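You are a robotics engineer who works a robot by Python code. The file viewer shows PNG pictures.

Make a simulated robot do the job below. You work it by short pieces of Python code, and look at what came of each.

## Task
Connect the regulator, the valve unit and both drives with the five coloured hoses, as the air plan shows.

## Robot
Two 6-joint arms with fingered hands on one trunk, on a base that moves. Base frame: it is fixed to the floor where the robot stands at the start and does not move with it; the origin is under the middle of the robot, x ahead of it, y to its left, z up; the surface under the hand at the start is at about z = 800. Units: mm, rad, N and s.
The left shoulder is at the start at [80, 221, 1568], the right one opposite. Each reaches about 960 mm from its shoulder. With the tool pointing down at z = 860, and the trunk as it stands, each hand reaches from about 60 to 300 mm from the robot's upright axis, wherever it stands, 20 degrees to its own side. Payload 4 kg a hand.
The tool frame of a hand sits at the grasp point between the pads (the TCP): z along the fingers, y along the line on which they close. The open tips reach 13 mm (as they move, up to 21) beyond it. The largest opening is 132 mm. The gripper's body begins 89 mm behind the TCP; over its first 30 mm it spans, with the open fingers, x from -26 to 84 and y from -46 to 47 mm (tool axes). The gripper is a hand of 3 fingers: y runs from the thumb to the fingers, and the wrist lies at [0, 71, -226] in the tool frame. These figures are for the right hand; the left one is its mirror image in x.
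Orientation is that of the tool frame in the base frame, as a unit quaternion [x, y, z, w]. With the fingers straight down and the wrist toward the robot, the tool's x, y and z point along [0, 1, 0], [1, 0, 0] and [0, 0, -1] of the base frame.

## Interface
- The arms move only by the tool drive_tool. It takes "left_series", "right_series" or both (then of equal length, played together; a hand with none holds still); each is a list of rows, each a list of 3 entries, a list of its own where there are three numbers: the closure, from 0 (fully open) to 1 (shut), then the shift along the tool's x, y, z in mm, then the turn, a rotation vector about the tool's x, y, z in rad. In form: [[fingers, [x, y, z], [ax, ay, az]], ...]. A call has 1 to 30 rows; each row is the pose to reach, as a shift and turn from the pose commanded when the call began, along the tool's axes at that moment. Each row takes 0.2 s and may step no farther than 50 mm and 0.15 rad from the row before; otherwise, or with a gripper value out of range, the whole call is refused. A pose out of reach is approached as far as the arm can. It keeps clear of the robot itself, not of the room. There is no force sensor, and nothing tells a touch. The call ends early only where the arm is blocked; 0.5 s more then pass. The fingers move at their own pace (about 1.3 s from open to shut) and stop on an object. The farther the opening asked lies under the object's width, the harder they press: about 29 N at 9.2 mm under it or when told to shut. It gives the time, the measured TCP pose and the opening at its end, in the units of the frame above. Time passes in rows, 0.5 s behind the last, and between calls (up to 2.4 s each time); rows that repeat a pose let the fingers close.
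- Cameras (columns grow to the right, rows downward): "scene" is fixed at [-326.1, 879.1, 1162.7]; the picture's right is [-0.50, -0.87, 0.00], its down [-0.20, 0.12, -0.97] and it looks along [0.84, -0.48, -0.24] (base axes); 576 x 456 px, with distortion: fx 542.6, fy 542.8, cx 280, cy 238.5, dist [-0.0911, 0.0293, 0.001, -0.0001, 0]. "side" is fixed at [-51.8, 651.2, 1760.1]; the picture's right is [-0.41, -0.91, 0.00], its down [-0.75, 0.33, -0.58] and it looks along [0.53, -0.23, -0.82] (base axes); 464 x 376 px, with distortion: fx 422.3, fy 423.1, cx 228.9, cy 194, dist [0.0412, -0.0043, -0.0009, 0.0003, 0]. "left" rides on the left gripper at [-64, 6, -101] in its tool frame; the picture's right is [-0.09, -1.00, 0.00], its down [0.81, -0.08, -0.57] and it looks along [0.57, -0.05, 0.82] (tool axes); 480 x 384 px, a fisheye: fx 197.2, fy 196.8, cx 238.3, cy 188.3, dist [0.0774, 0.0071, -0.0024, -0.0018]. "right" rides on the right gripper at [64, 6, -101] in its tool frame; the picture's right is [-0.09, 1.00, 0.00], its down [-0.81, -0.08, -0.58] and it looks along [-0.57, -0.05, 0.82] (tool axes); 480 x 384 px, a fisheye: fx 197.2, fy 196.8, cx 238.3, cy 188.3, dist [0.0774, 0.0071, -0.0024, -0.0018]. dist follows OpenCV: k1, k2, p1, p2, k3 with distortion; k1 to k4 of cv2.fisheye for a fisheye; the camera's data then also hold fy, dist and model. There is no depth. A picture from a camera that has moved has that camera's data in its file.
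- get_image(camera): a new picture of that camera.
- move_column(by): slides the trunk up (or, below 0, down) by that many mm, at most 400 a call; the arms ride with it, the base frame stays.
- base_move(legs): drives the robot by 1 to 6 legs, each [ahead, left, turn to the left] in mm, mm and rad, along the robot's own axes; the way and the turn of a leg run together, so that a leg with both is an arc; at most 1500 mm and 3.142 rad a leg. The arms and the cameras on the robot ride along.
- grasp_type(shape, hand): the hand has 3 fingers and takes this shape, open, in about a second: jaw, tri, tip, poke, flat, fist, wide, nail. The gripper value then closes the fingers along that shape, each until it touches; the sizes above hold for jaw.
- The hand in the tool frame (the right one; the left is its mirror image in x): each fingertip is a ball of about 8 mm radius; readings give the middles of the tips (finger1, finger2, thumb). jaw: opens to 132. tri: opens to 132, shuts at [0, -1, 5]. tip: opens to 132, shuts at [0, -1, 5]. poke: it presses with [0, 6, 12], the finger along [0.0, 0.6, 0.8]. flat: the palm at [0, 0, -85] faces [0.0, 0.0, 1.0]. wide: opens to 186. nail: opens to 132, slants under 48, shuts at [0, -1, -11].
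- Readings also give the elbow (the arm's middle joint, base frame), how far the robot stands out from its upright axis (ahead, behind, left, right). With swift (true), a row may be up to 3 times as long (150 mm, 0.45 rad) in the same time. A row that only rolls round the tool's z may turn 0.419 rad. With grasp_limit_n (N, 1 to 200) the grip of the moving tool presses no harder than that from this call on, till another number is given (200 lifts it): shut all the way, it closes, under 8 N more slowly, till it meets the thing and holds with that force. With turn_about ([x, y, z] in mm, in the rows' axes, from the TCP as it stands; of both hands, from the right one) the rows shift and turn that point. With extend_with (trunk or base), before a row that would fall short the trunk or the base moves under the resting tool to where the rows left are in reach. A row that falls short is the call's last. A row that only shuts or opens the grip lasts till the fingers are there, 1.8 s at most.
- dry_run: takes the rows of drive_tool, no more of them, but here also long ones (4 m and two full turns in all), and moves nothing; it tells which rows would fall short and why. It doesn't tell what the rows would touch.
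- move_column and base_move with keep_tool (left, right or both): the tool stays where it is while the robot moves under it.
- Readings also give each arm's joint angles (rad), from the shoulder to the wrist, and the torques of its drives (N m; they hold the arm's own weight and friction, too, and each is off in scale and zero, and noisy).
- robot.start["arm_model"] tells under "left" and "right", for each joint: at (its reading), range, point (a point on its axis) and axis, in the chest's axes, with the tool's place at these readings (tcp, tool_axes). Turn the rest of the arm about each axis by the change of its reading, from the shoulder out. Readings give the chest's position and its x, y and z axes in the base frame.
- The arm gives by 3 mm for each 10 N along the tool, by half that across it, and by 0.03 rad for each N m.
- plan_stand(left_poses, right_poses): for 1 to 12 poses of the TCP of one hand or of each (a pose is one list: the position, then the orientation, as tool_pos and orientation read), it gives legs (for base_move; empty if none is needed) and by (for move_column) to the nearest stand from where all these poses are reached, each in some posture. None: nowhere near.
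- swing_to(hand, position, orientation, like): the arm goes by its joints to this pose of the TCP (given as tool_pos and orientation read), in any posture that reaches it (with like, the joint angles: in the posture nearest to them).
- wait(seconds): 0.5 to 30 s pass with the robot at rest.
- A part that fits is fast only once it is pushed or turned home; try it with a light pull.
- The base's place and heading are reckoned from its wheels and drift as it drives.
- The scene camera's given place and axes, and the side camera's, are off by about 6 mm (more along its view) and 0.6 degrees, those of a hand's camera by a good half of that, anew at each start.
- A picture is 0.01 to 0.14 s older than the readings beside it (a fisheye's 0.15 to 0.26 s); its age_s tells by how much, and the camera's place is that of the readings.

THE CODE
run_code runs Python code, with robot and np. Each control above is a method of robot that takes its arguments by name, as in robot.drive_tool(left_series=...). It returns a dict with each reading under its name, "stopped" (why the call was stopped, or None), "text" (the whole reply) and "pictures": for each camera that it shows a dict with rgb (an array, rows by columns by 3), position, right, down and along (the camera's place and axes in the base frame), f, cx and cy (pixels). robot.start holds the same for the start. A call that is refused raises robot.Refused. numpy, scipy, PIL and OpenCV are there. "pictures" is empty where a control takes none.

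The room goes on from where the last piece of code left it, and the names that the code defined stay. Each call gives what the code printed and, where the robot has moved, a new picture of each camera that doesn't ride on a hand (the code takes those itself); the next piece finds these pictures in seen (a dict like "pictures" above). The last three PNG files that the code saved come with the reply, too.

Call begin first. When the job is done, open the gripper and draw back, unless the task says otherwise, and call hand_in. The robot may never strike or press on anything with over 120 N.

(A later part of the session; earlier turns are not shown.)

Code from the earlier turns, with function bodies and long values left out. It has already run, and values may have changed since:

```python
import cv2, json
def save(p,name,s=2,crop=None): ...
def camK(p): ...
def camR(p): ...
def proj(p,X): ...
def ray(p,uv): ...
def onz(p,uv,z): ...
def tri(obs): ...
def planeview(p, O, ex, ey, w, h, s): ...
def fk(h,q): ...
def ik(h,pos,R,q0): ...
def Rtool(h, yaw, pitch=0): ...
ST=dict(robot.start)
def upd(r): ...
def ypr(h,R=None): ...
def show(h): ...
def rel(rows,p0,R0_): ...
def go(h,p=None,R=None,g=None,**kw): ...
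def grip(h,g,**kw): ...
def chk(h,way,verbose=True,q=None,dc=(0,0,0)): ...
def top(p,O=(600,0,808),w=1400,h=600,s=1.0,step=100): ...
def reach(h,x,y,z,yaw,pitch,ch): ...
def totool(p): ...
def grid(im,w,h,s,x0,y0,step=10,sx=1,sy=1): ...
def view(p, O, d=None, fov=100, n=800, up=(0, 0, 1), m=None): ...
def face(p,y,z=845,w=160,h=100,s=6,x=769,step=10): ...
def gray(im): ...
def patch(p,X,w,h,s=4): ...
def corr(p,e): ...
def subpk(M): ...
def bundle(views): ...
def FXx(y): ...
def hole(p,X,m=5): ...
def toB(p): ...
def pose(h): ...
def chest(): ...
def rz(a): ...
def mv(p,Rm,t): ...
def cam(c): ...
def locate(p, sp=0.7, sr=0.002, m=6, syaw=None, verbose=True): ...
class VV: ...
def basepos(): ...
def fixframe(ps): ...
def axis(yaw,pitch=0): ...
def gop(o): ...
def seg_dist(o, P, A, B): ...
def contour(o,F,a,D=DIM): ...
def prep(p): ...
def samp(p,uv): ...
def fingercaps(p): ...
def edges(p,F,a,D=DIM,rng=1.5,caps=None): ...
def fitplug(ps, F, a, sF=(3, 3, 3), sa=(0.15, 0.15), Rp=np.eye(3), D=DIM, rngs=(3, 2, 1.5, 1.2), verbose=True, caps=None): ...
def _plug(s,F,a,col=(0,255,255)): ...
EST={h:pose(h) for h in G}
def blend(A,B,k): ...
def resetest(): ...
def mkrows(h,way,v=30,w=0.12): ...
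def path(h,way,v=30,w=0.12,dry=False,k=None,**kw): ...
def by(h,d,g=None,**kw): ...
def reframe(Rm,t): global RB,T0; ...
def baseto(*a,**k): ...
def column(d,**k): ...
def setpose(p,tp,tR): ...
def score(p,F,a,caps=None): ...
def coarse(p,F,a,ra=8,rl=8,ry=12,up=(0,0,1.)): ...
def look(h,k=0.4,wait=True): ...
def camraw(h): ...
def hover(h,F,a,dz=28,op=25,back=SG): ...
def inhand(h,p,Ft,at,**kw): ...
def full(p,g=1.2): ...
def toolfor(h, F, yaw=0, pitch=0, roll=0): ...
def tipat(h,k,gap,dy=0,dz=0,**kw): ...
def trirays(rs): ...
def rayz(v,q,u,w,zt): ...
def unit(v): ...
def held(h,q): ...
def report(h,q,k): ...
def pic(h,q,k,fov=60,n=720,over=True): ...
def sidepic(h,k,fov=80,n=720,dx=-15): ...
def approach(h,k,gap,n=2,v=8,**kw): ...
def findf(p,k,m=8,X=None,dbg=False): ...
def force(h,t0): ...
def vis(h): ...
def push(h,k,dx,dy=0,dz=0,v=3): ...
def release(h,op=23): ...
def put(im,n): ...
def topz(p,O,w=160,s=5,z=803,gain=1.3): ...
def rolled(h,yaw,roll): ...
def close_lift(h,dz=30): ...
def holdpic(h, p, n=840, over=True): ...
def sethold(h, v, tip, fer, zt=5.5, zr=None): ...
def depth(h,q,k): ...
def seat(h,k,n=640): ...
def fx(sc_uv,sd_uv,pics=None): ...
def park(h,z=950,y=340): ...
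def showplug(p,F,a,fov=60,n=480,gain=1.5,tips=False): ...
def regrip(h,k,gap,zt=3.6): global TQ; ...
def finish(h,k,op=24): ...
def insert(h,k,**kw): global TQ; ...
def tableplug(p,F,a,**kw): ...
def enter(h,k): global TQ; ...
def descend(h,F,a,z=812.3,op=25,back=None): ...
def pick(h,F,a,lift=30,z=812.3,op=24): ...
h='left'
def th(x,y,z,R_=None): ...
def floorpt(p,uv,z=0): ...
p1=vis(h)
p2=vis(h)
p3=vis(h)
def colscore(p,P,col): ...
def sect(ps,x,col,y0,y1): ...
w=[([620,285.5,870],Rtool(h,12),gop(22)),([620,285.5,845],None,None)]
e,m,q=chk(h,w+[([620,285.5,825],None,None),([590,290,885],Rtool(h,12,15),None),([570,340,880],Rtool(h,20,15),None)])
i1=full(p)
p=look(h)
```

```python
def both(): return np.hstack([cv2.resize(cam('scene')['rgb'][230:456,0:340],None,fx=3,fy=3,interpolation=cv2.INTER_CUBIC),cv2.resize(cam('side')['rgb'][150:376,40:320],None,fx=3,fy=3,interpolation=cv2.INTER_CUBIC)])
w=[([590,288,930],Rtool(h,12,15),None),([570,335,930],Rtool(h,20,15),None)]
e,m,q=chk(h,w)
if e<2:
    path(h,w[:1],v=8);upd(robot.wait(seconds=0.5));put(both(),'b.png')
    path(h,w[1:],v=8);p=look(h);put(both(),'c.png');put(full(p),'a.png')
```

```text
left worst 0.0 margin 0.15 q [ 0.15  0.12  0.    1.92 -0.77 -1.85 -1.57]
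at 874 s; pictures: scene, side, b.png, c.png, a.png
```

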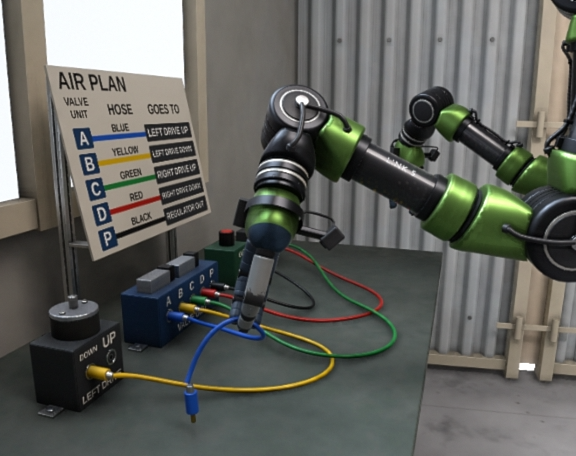

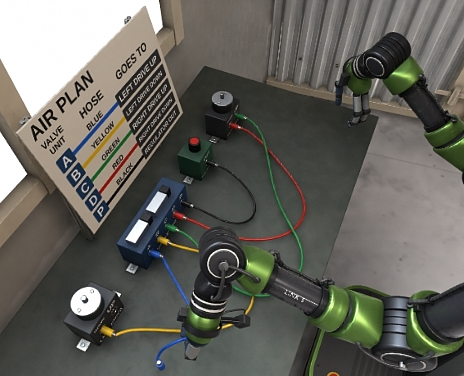

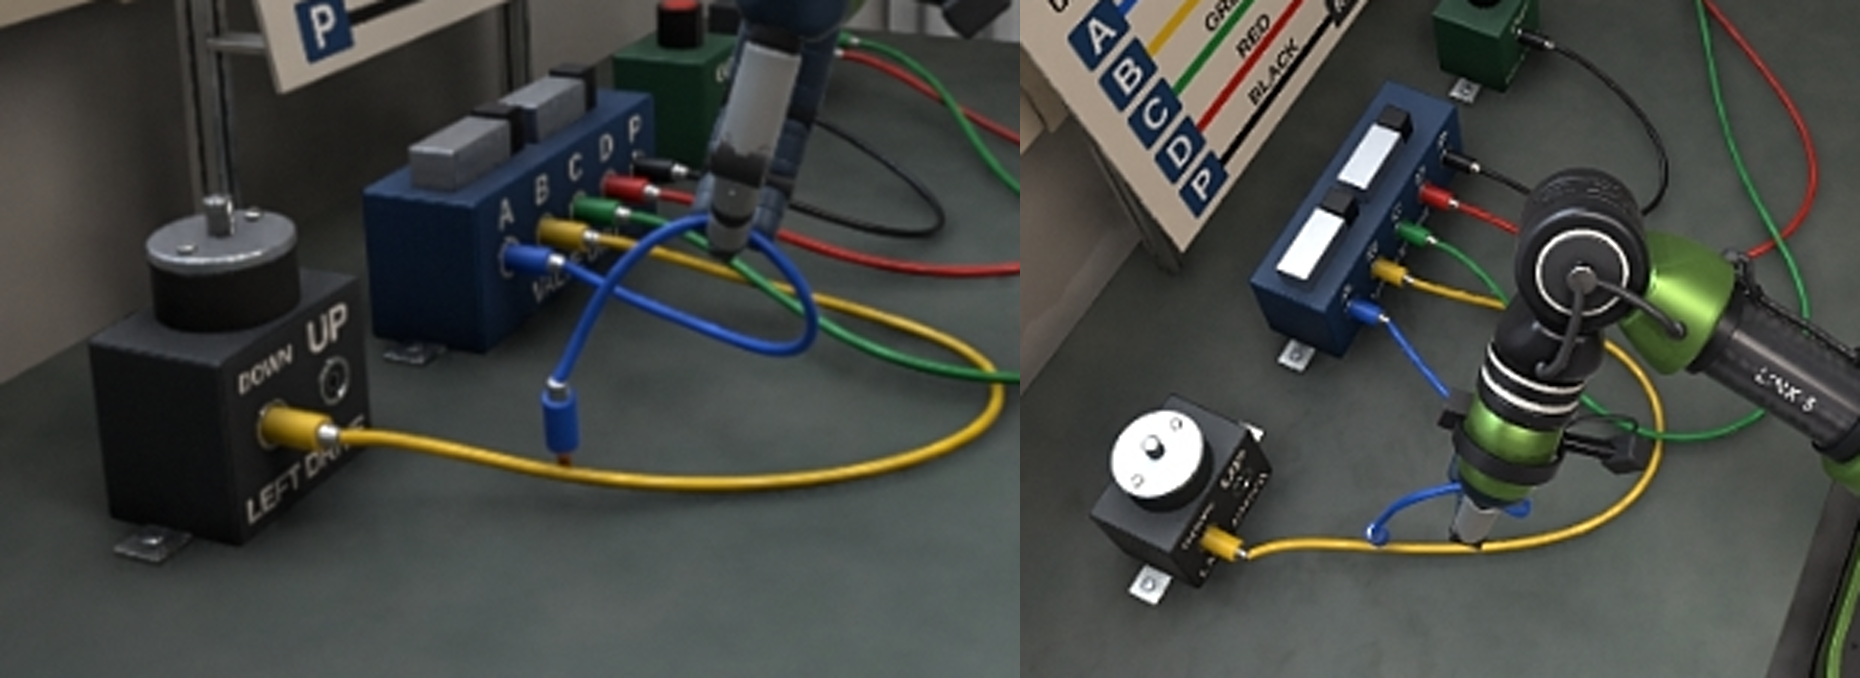

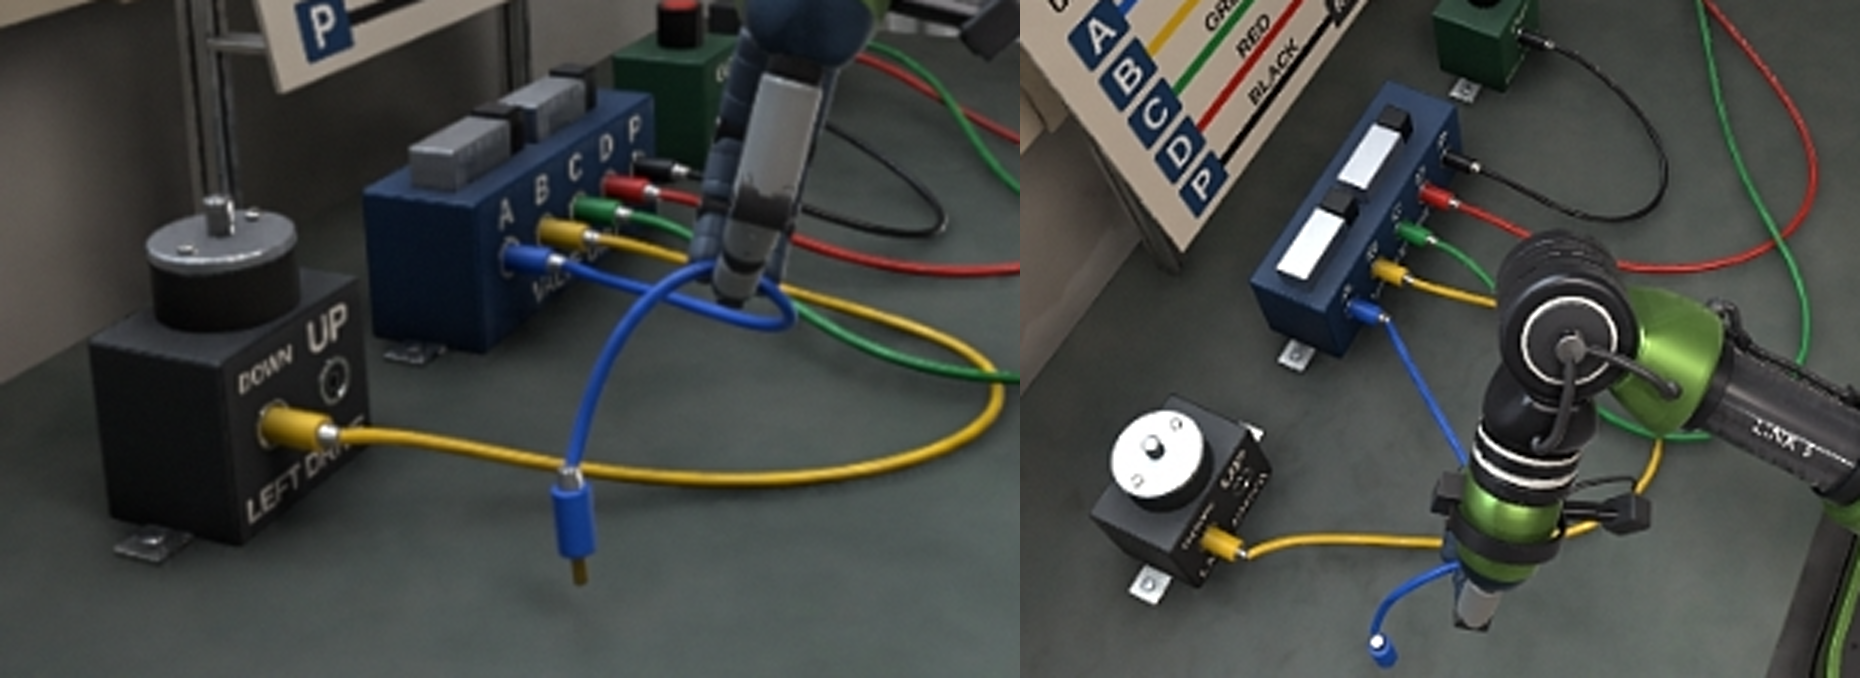

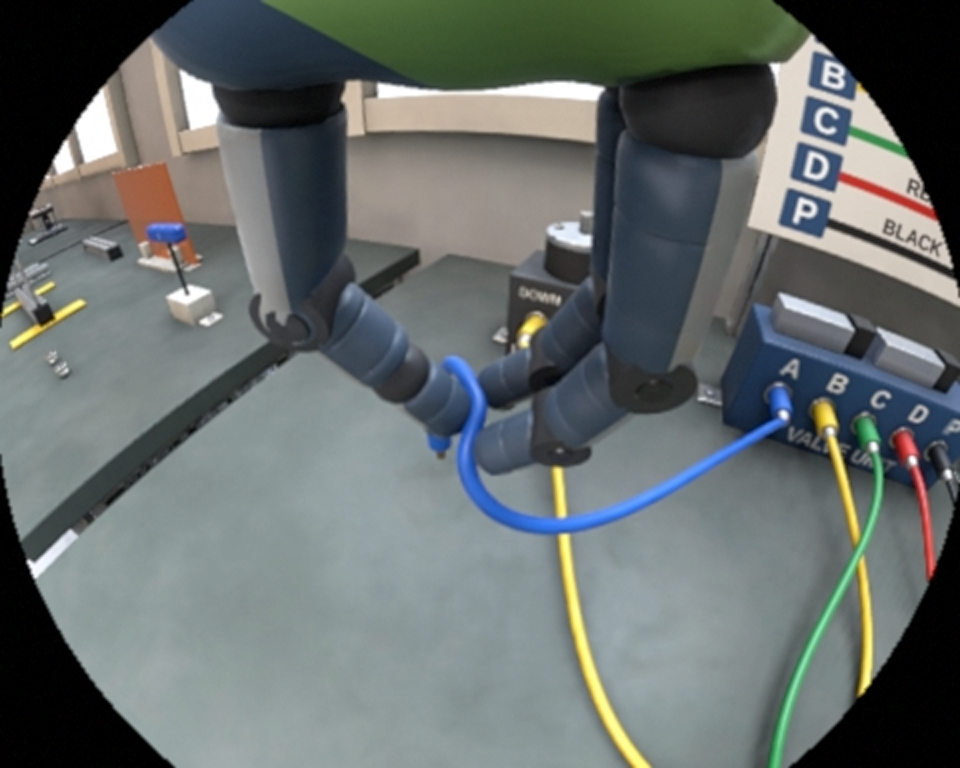

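```python
print(fx((193.3,425),(161.7,370)))
w=[([598,340,930],Rtool(h,12,15),None),([596,340,915],Rtool(h,10,15),None),([575,338,890],Rtool(h,8,12),None),([552,332,858],Rtool(h,8,6),None),([540,326,826],Rtool(h,10,0),None)]
e,m,q=chk(h,w)
if e<2:
    path(h,w[:3],v=7);upd(robot.wait(seconds=0.5));put(both(),'b.png')
    path(h,w[3:],v=7);p=look(h);put(both(),'c.png');put(full(p),'a.png')
```

```text
(array([596.23, 402.02, 806.09]), [array([-1.3, -0.1]), array([0.7, 0. ])])
left worst 0.0 margin 0.26 q [ 0.17  0.1   0.    1.66 -0.71 -1.72 -1.69]
at 883 s; pictures: scene, side, b.png, c.png, a.png
```

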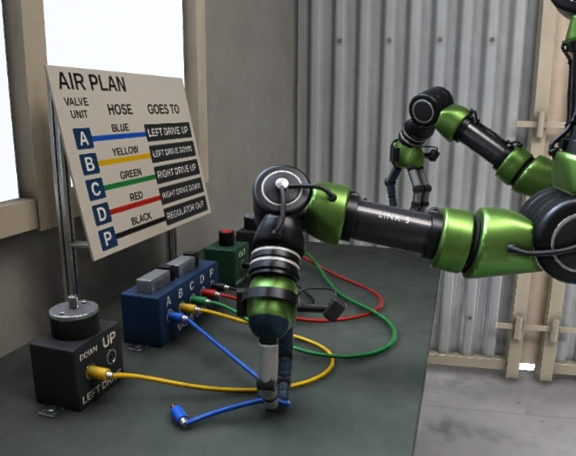

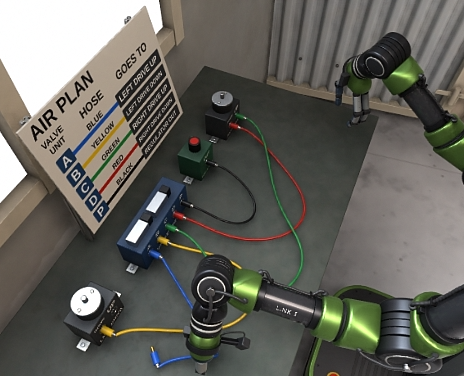

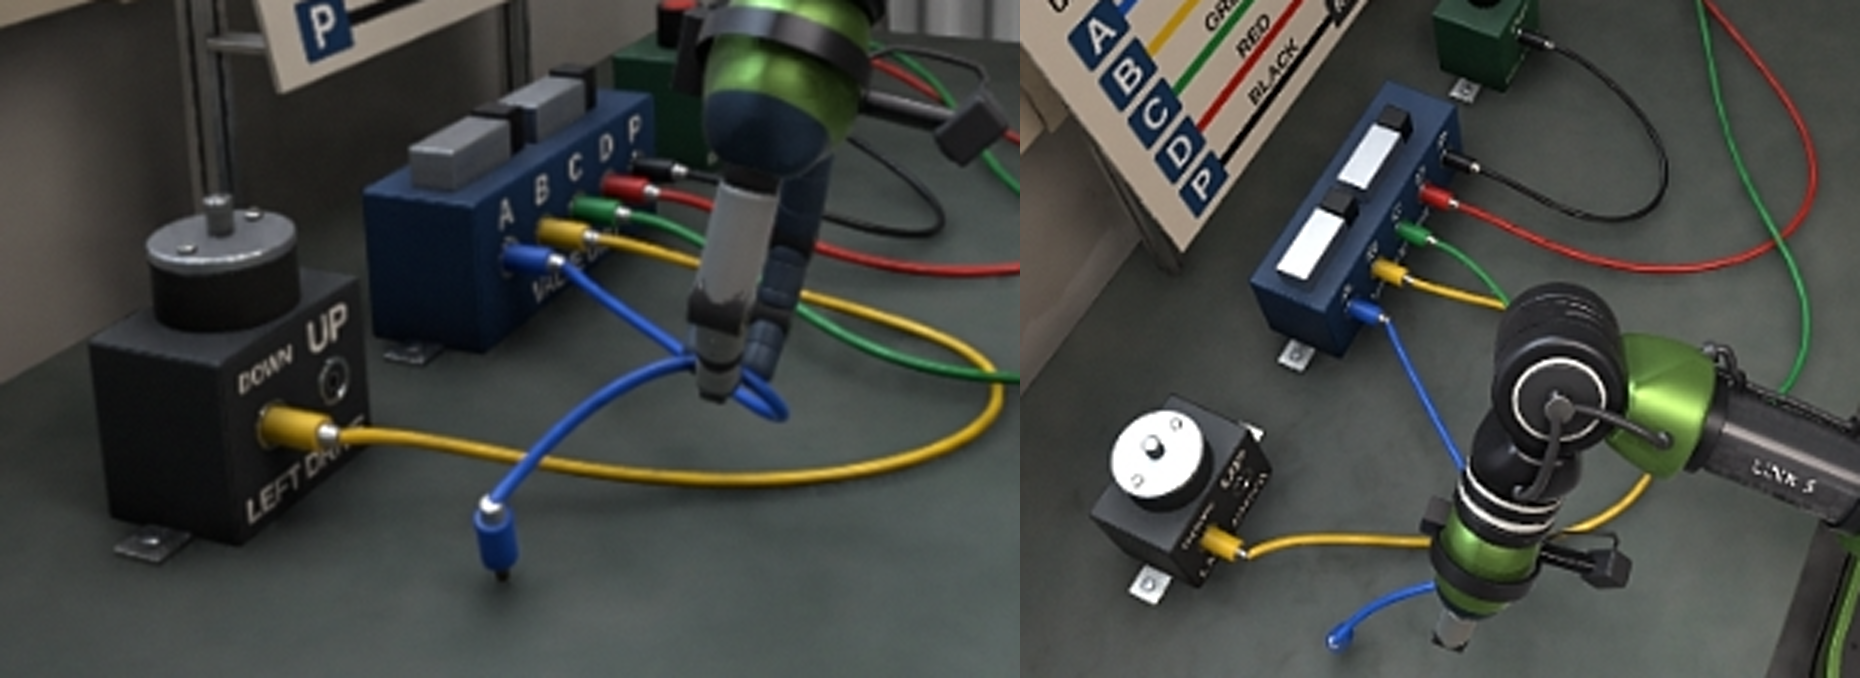

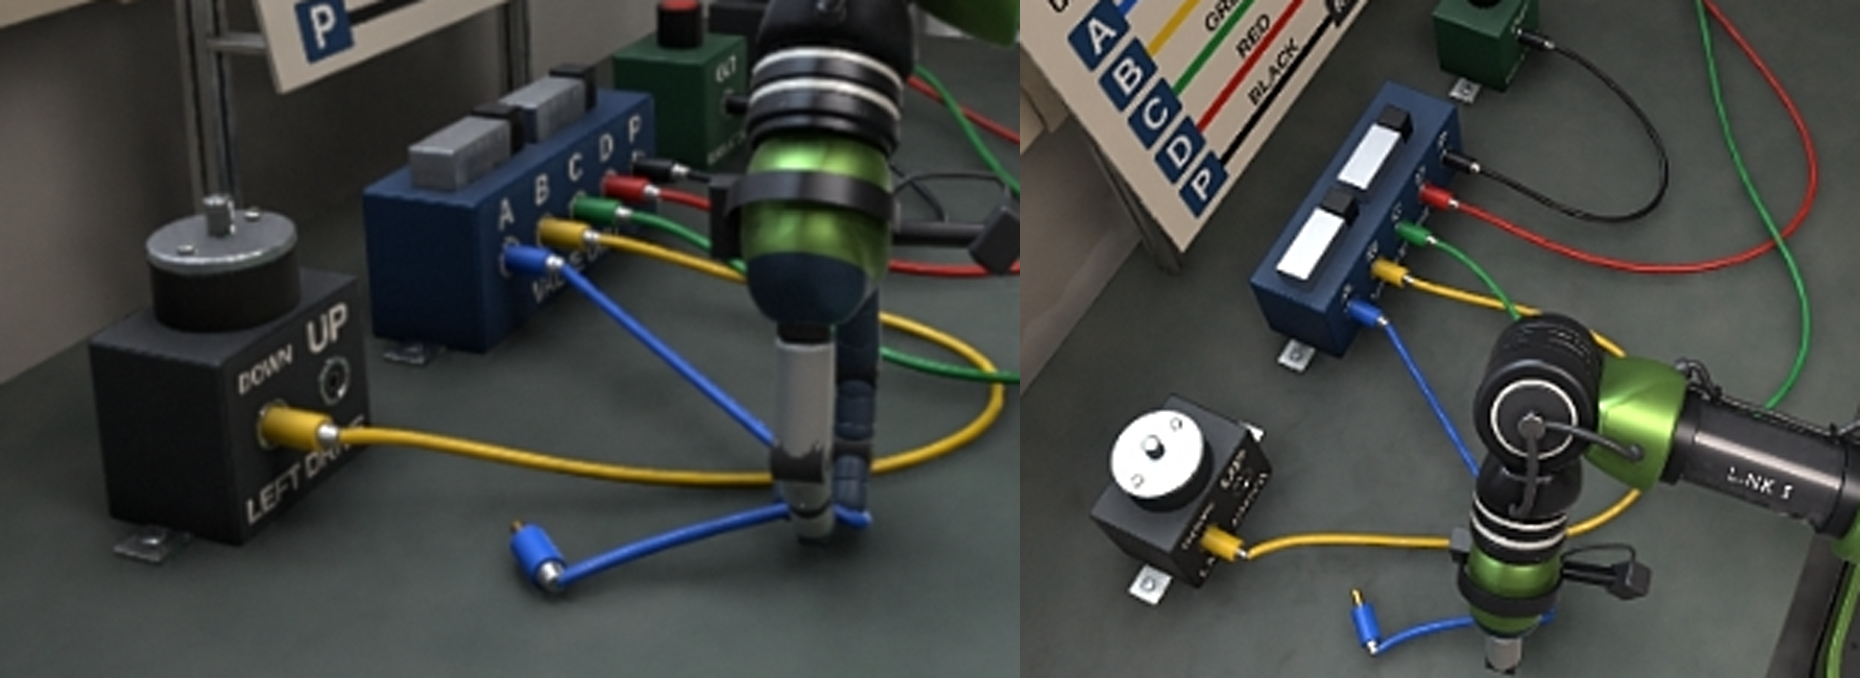

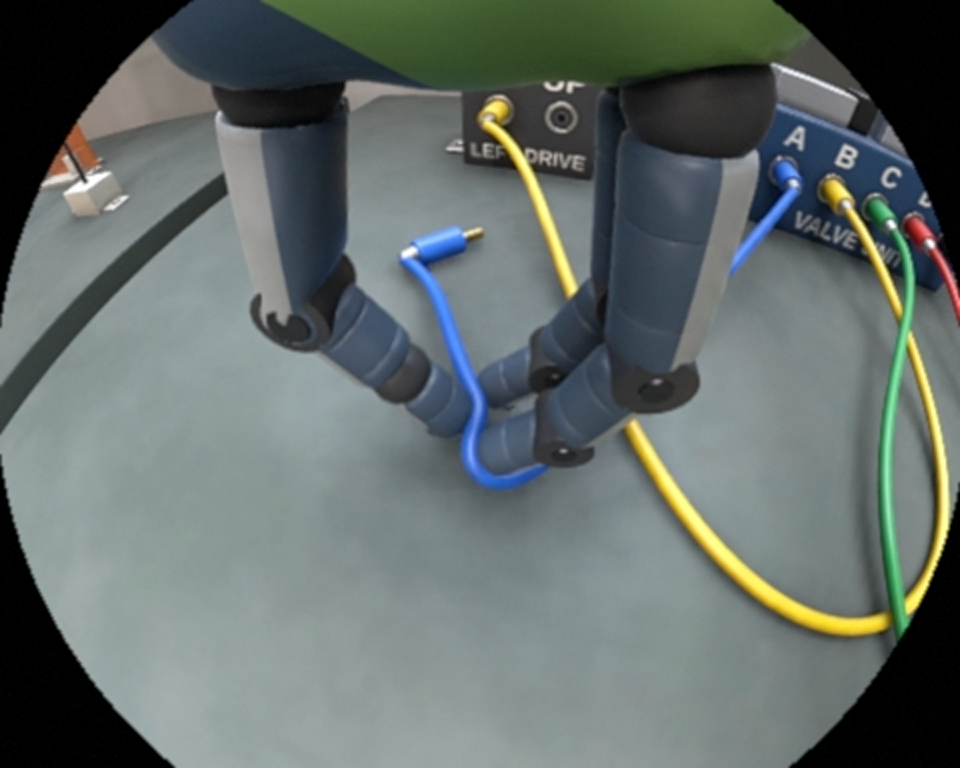

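```python
w=[([540,305,824],Rtool(h,18,0),None),([542,283,824],Rtool(h,26,0),None)]
e,m,q=chk(h,w)
if e<2:
    path(h,w,v=6);p=look(h);put(both(),'c.png');put(full(p),'a.png');put(topz(p,(620,340),200,4,806),'b.png')
```

```text
left worst 0.0 margin 0.06 q [ 0.08  0.15  0.    1.6  -0.7  -1.95 -1.39]
at 886 s; pictures: scene, side, c.png, a.png, b.png
```

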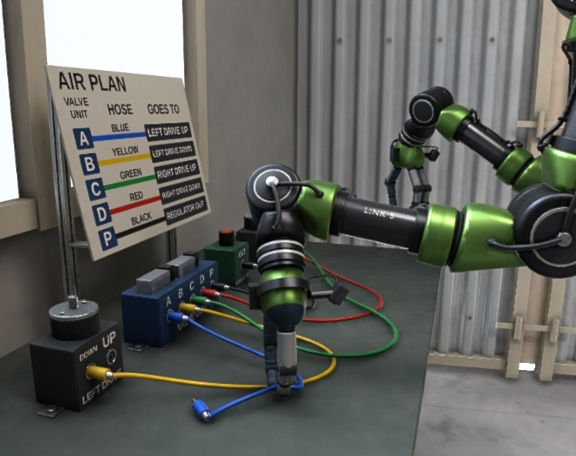

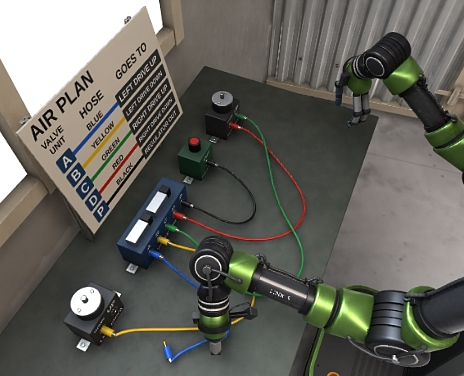

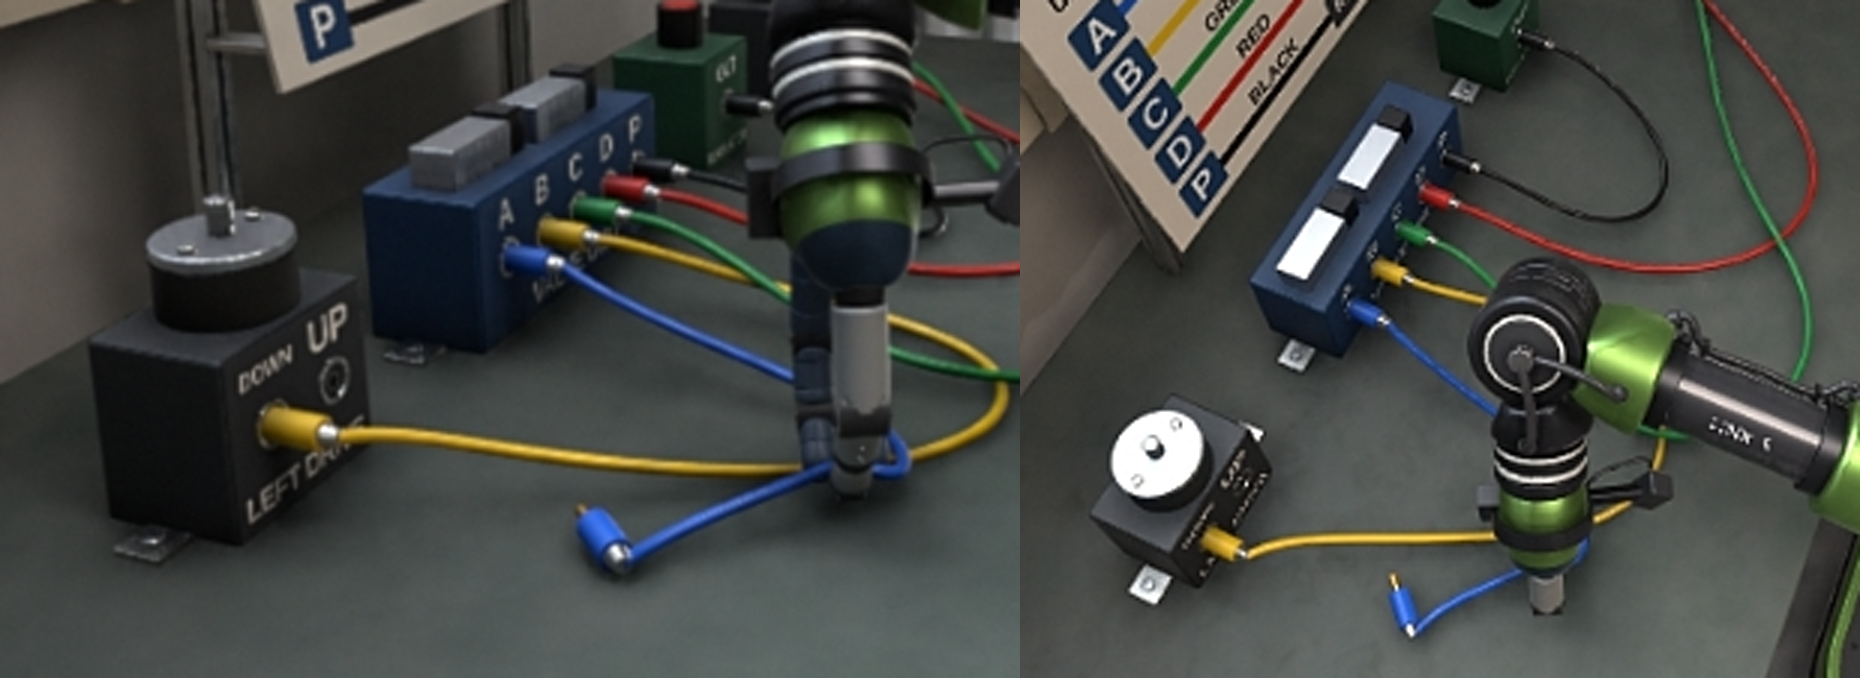

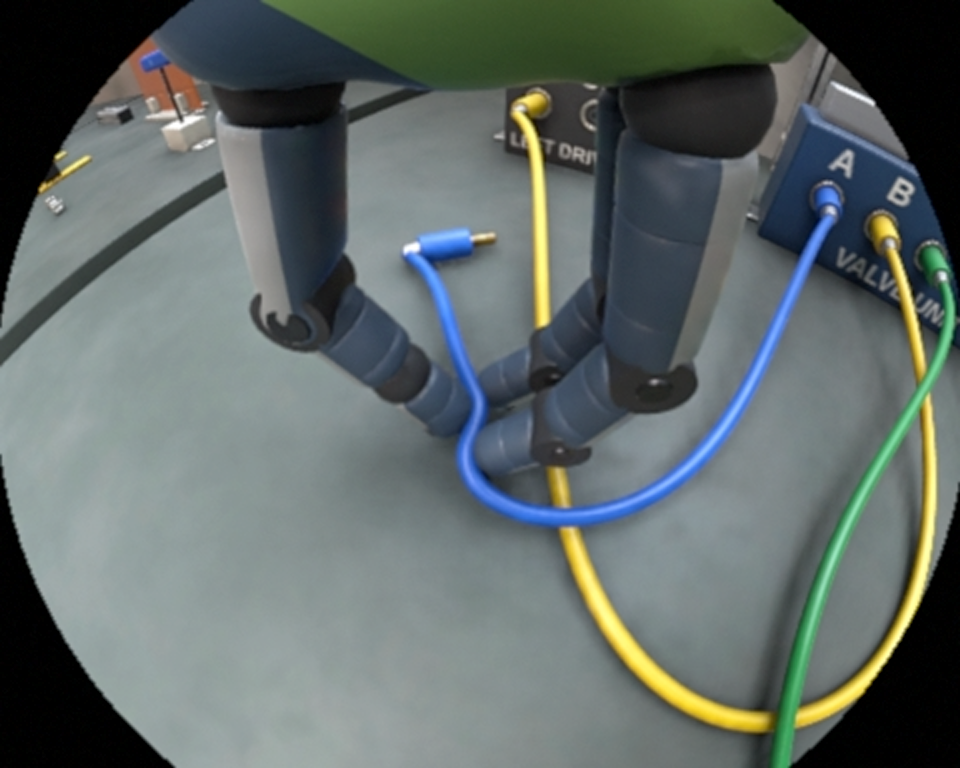

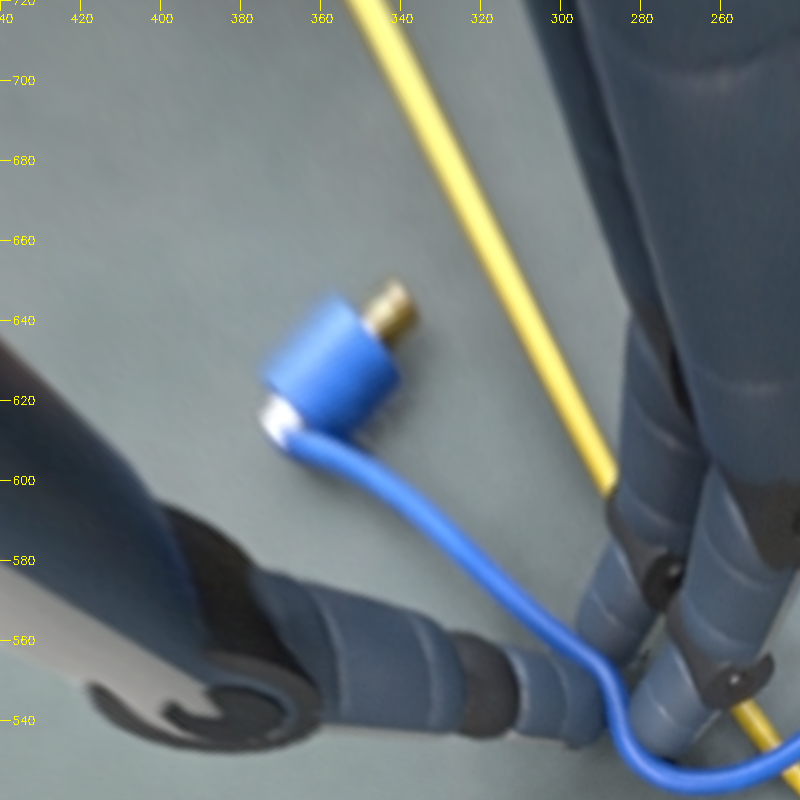

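```python
w=[([548,300,870],Rtool(h,22,8),None),([560,325,925],Rtool(h,20,15),None),([572,350,934],Rtool(h,20,15),None)]
e,m,q=chk(h,w)
if e<2:
    path(h,w,v=9);upd(robot.wait(seconds=1.0));put(both(),'b.png');print(ST[h+'_opening'])
```

```text
left worst 0.0 margin 0.11 q [ 0.19  0.14  0.    1.92 -0.76 -1.84 -1.61]
0.1
at 891 s; pictures: scene, side, b.png
```

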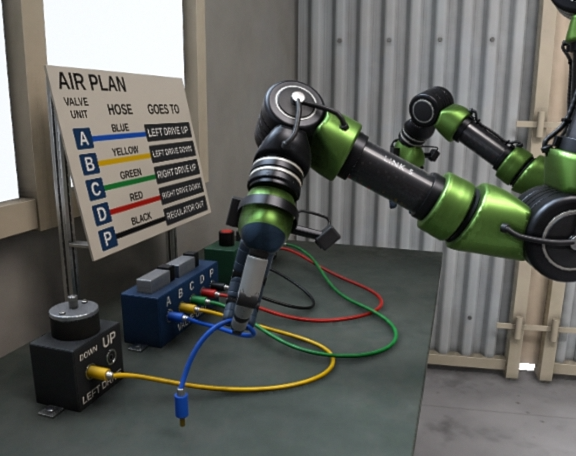

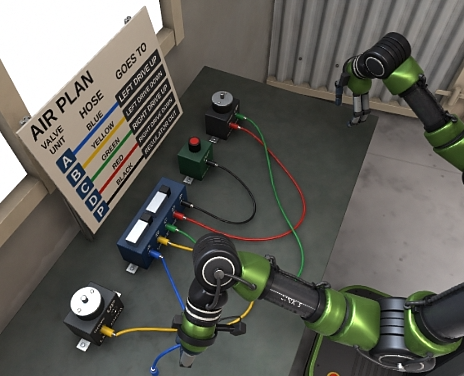

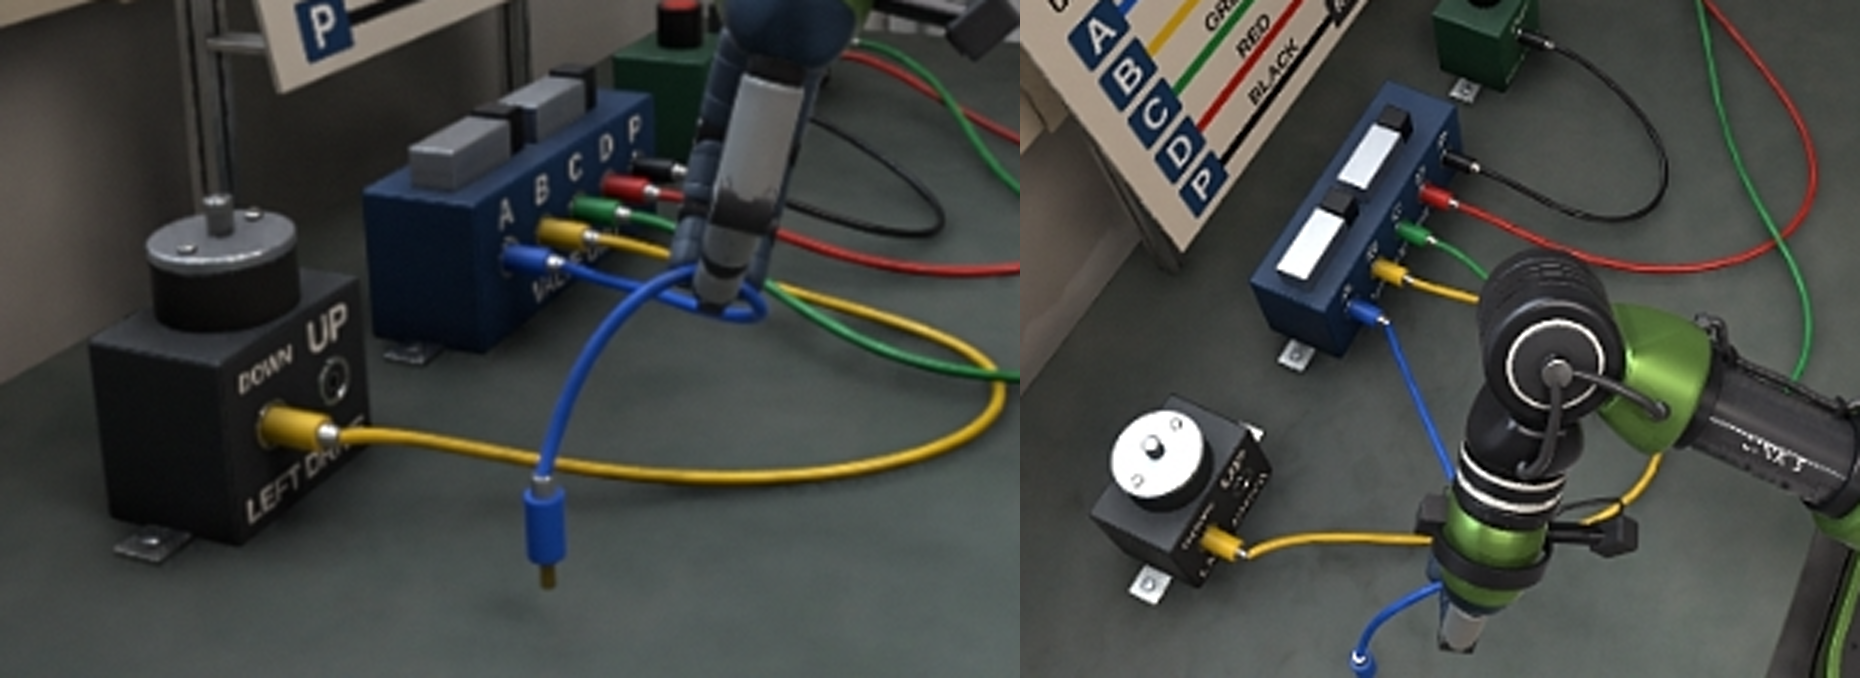

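```python
print(fx((548/3,588/3+230),((1362-1020)/3+40,676/3+150)))
w=[([572,350,920],Rtool(h,20,15),None),([556,328,915],Rtool(h,20,15),None),([546,310,900],Rtool(h,20,12),None)]
e,m,q=chk(h,w)
if e<2:
    path(h,w,v=6);p=look(h);put(both(),'b.png');put(full(p),'a.png')
```

```text
(array([602.08, 418.41, 813.4 ]), [array([-2.6, -0.3]), array([1.4, 0.1])])
left worst 0.0 margin 0.13 q [ 0.11  0.06  0.    1.92 -0.77 -1.87 -1.53]
at 895 s; pictures: scene, side, b.png, a.png
```

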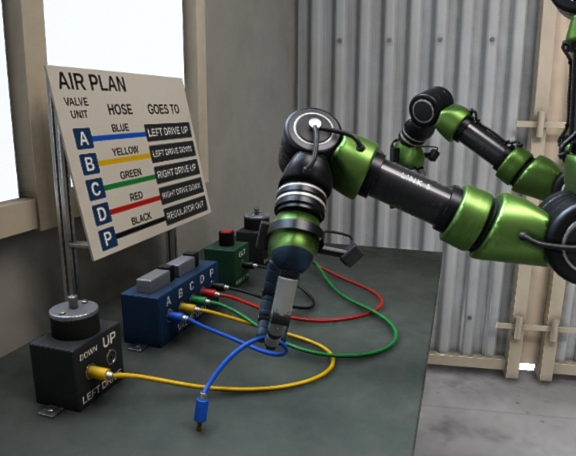

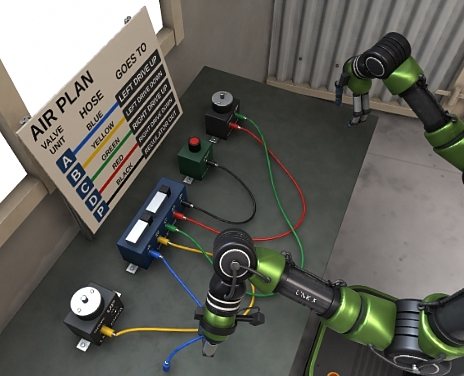

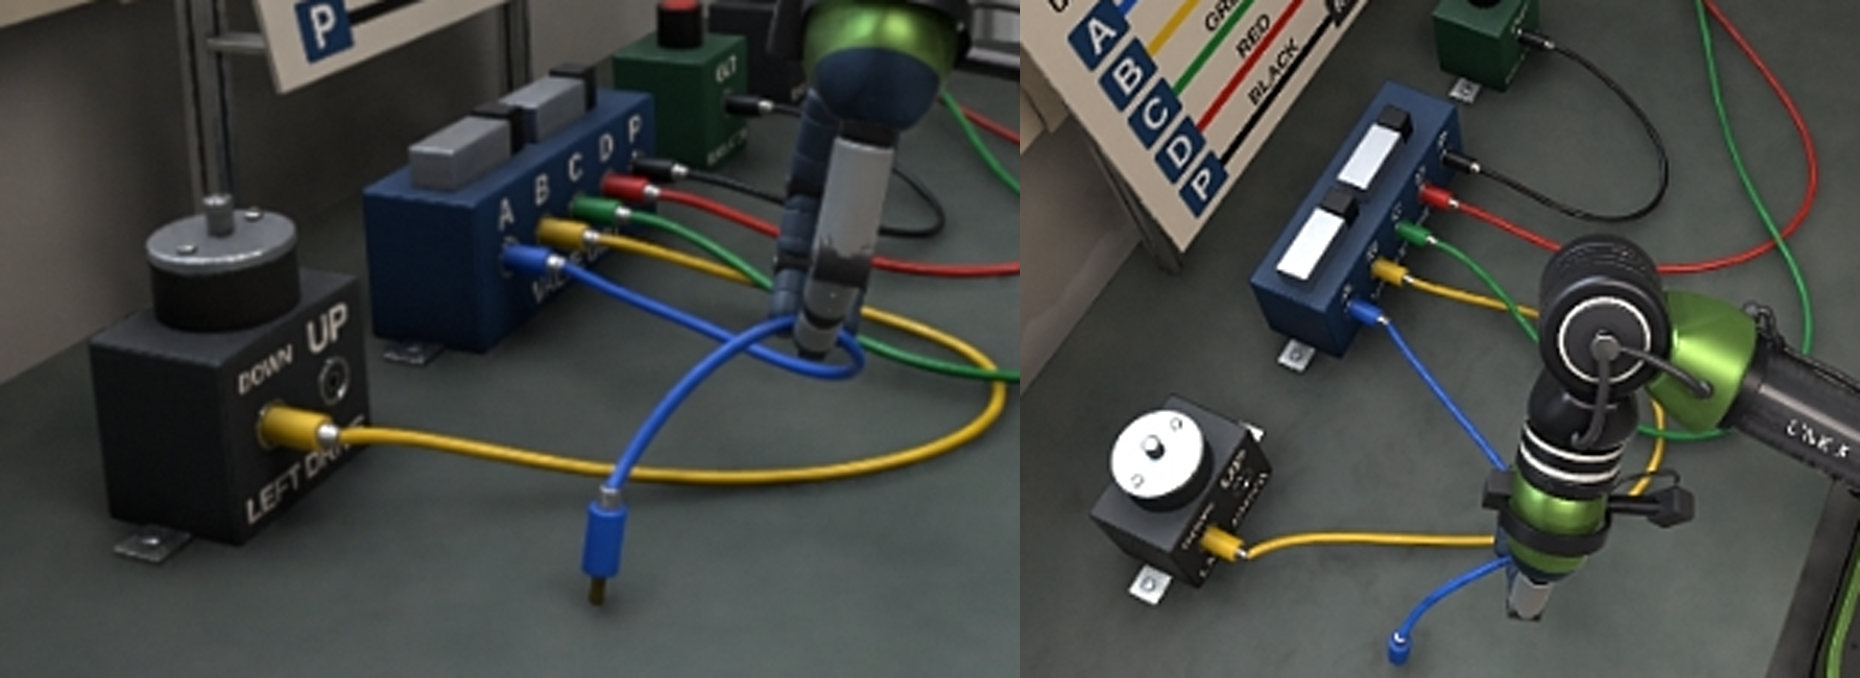

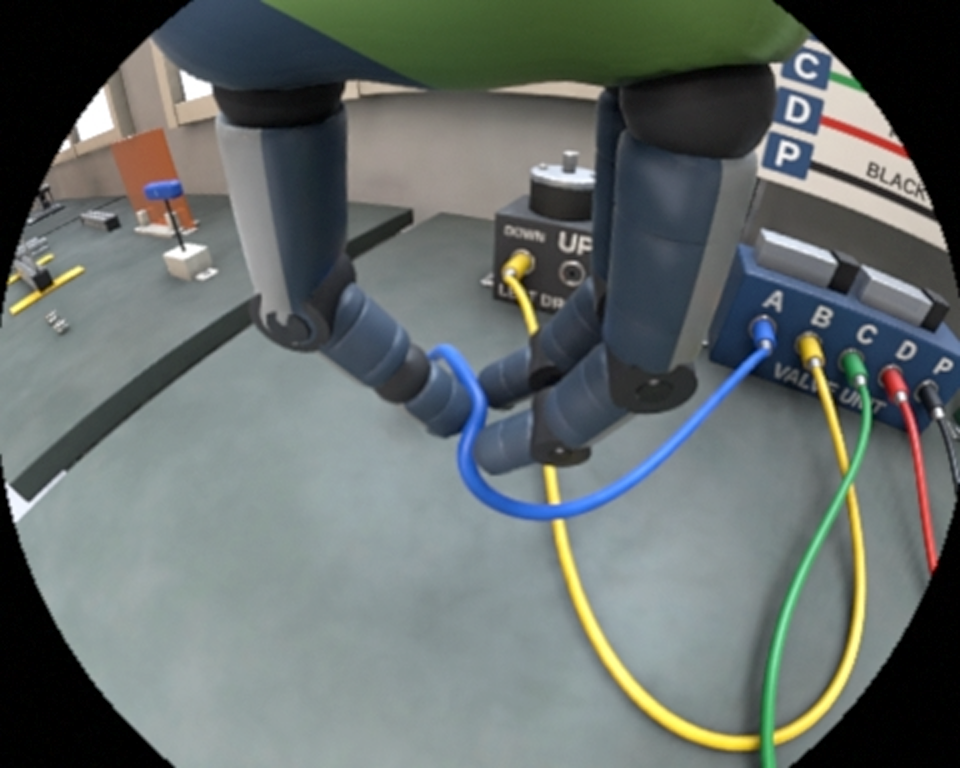

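```python
w=[([528,290,888],Rtool(h,20,10),None),([516,272,864],Rtool(h,20,6),None),([512,262,826],Rtool(h,20,0),None)]
e,m,q=chk(h,w)
if e<2:
    path(h,w[:1],v=6);upd(robot.wait(seconds=0.5));put(both(),'c.png')
    path(h,w[1:],v=6);p=look(h);put(both(),'b.png');put(topz(p,(580,340),200,4,806),'a.png')
```

```text
left worst 0.0 margin 0.07 q [ 0.03  0.04  0.    1.73 -0.71 -1.94 -1.45]
at 901 s; pictures: scene, side, c.png, b.png, a.png
```

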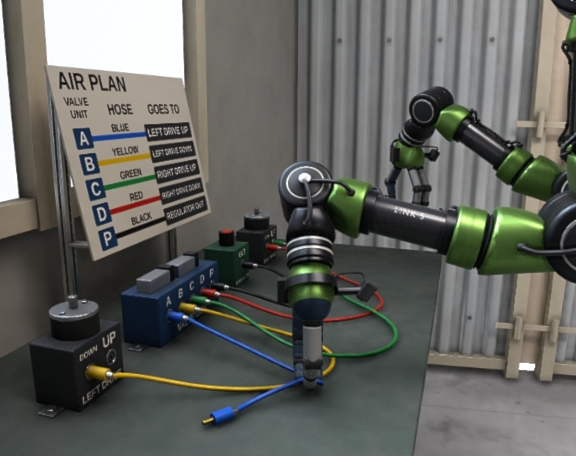

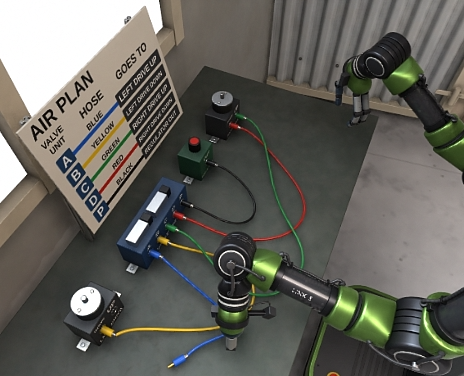

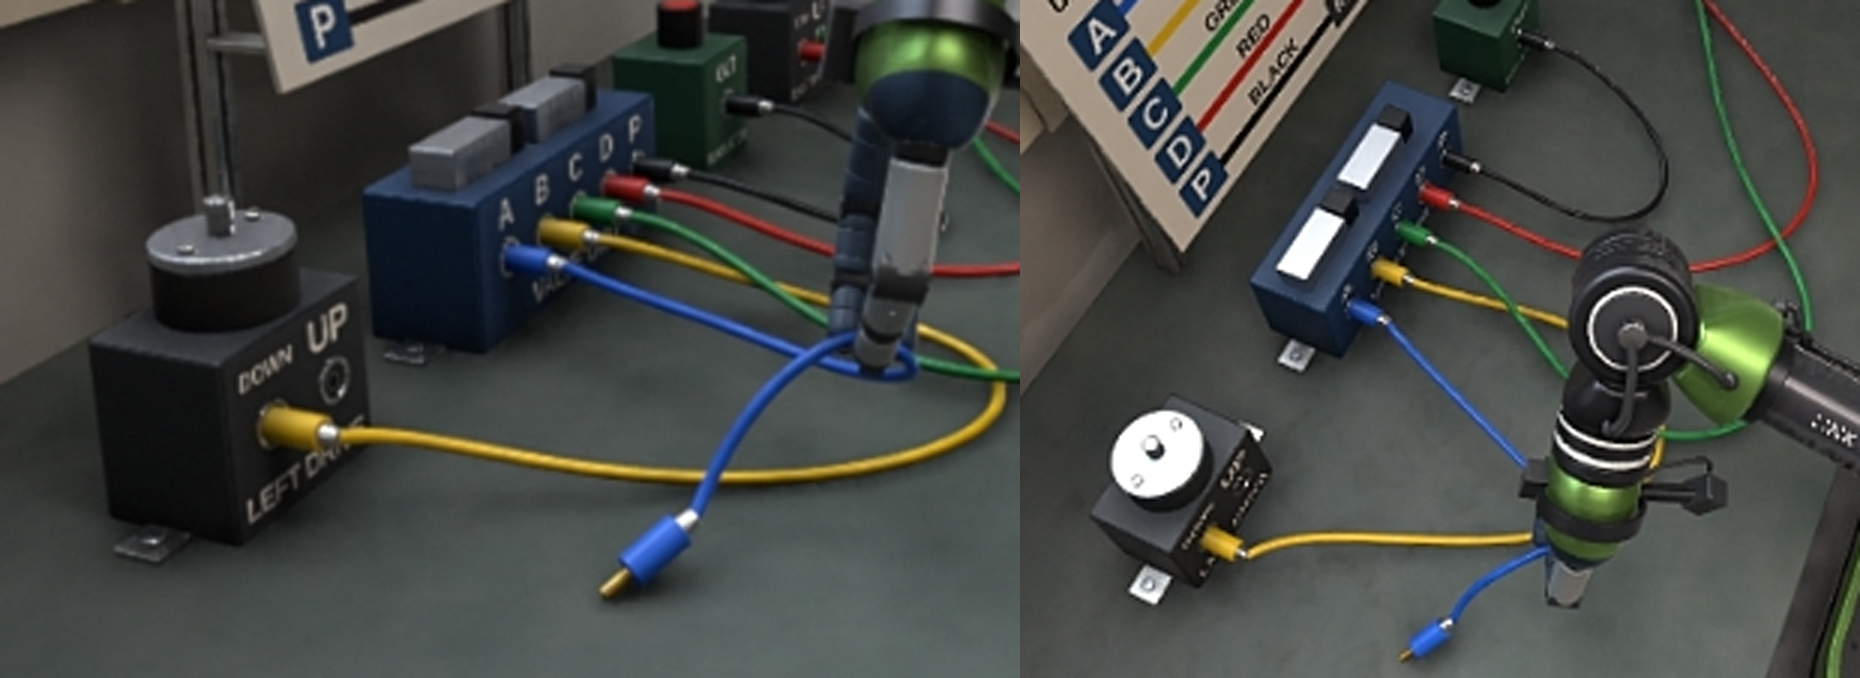

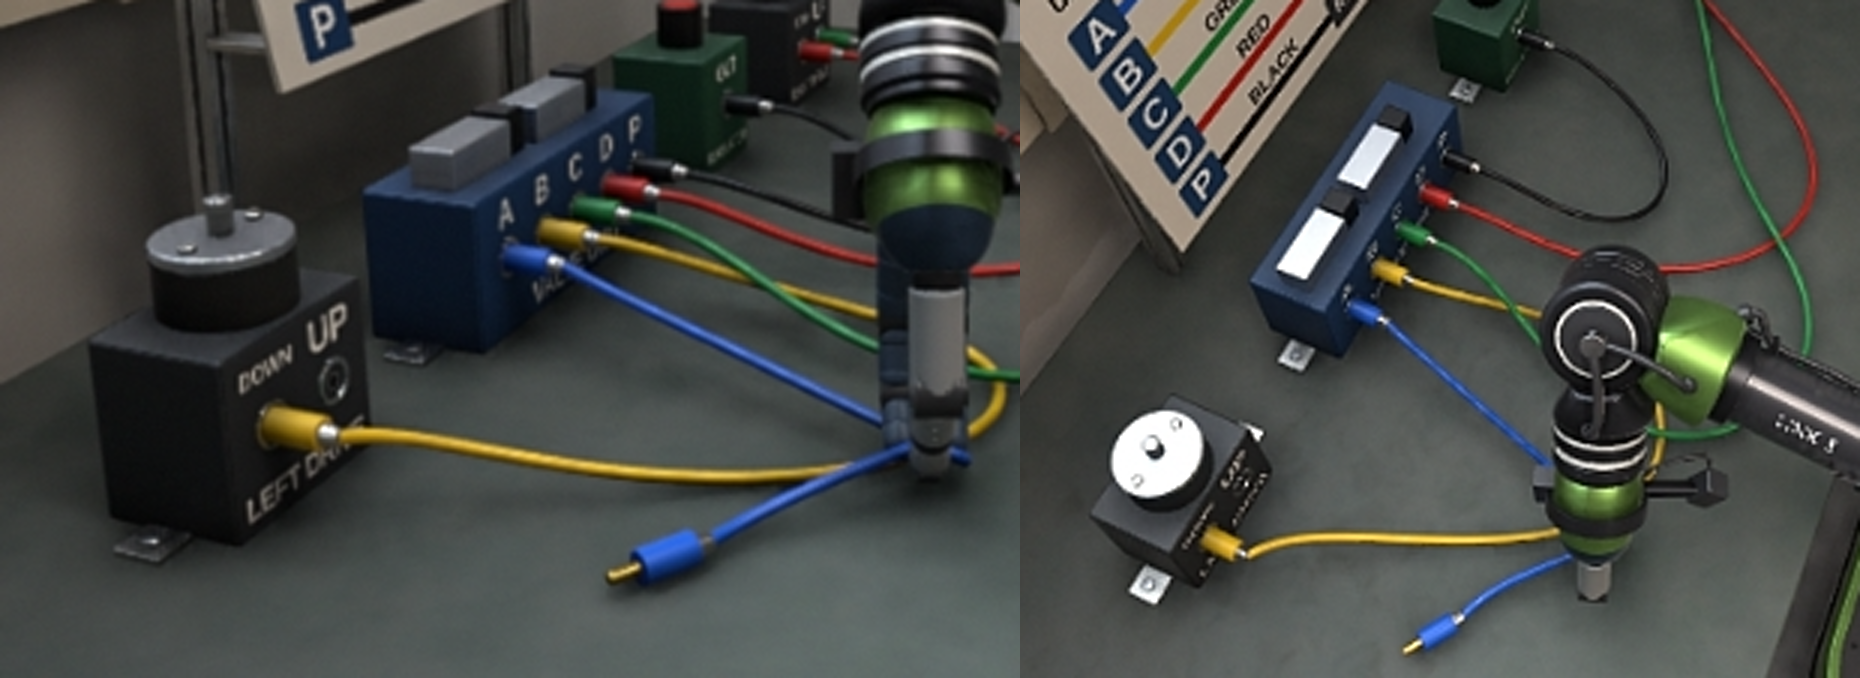

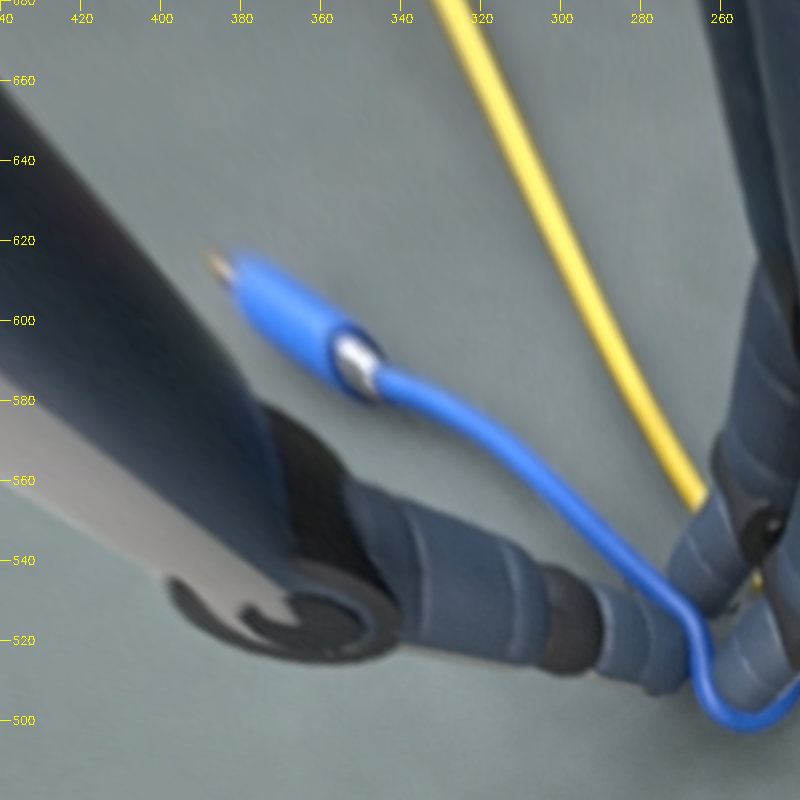

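```python
path(h,[([516,262,818],Rtool(h,20,0),None)],v=4,k=0)
grip(h,gop(14));grip(h,gop(30),grasp_limit_n=200);grip(h,gop(44))
p=look(h);i1=full(p)
path(h,[([518,262,850],None,None),([560,340,885],Rtool(h,10),gop(90))],v=14)
p=look(h);put(np.hstack([i1,full(p)]),'a.png');put(topz(p,(590,340),240,4,806),'b.png')
```

```text
at 909 s; pictures: scene, side, a.png, b.png
```

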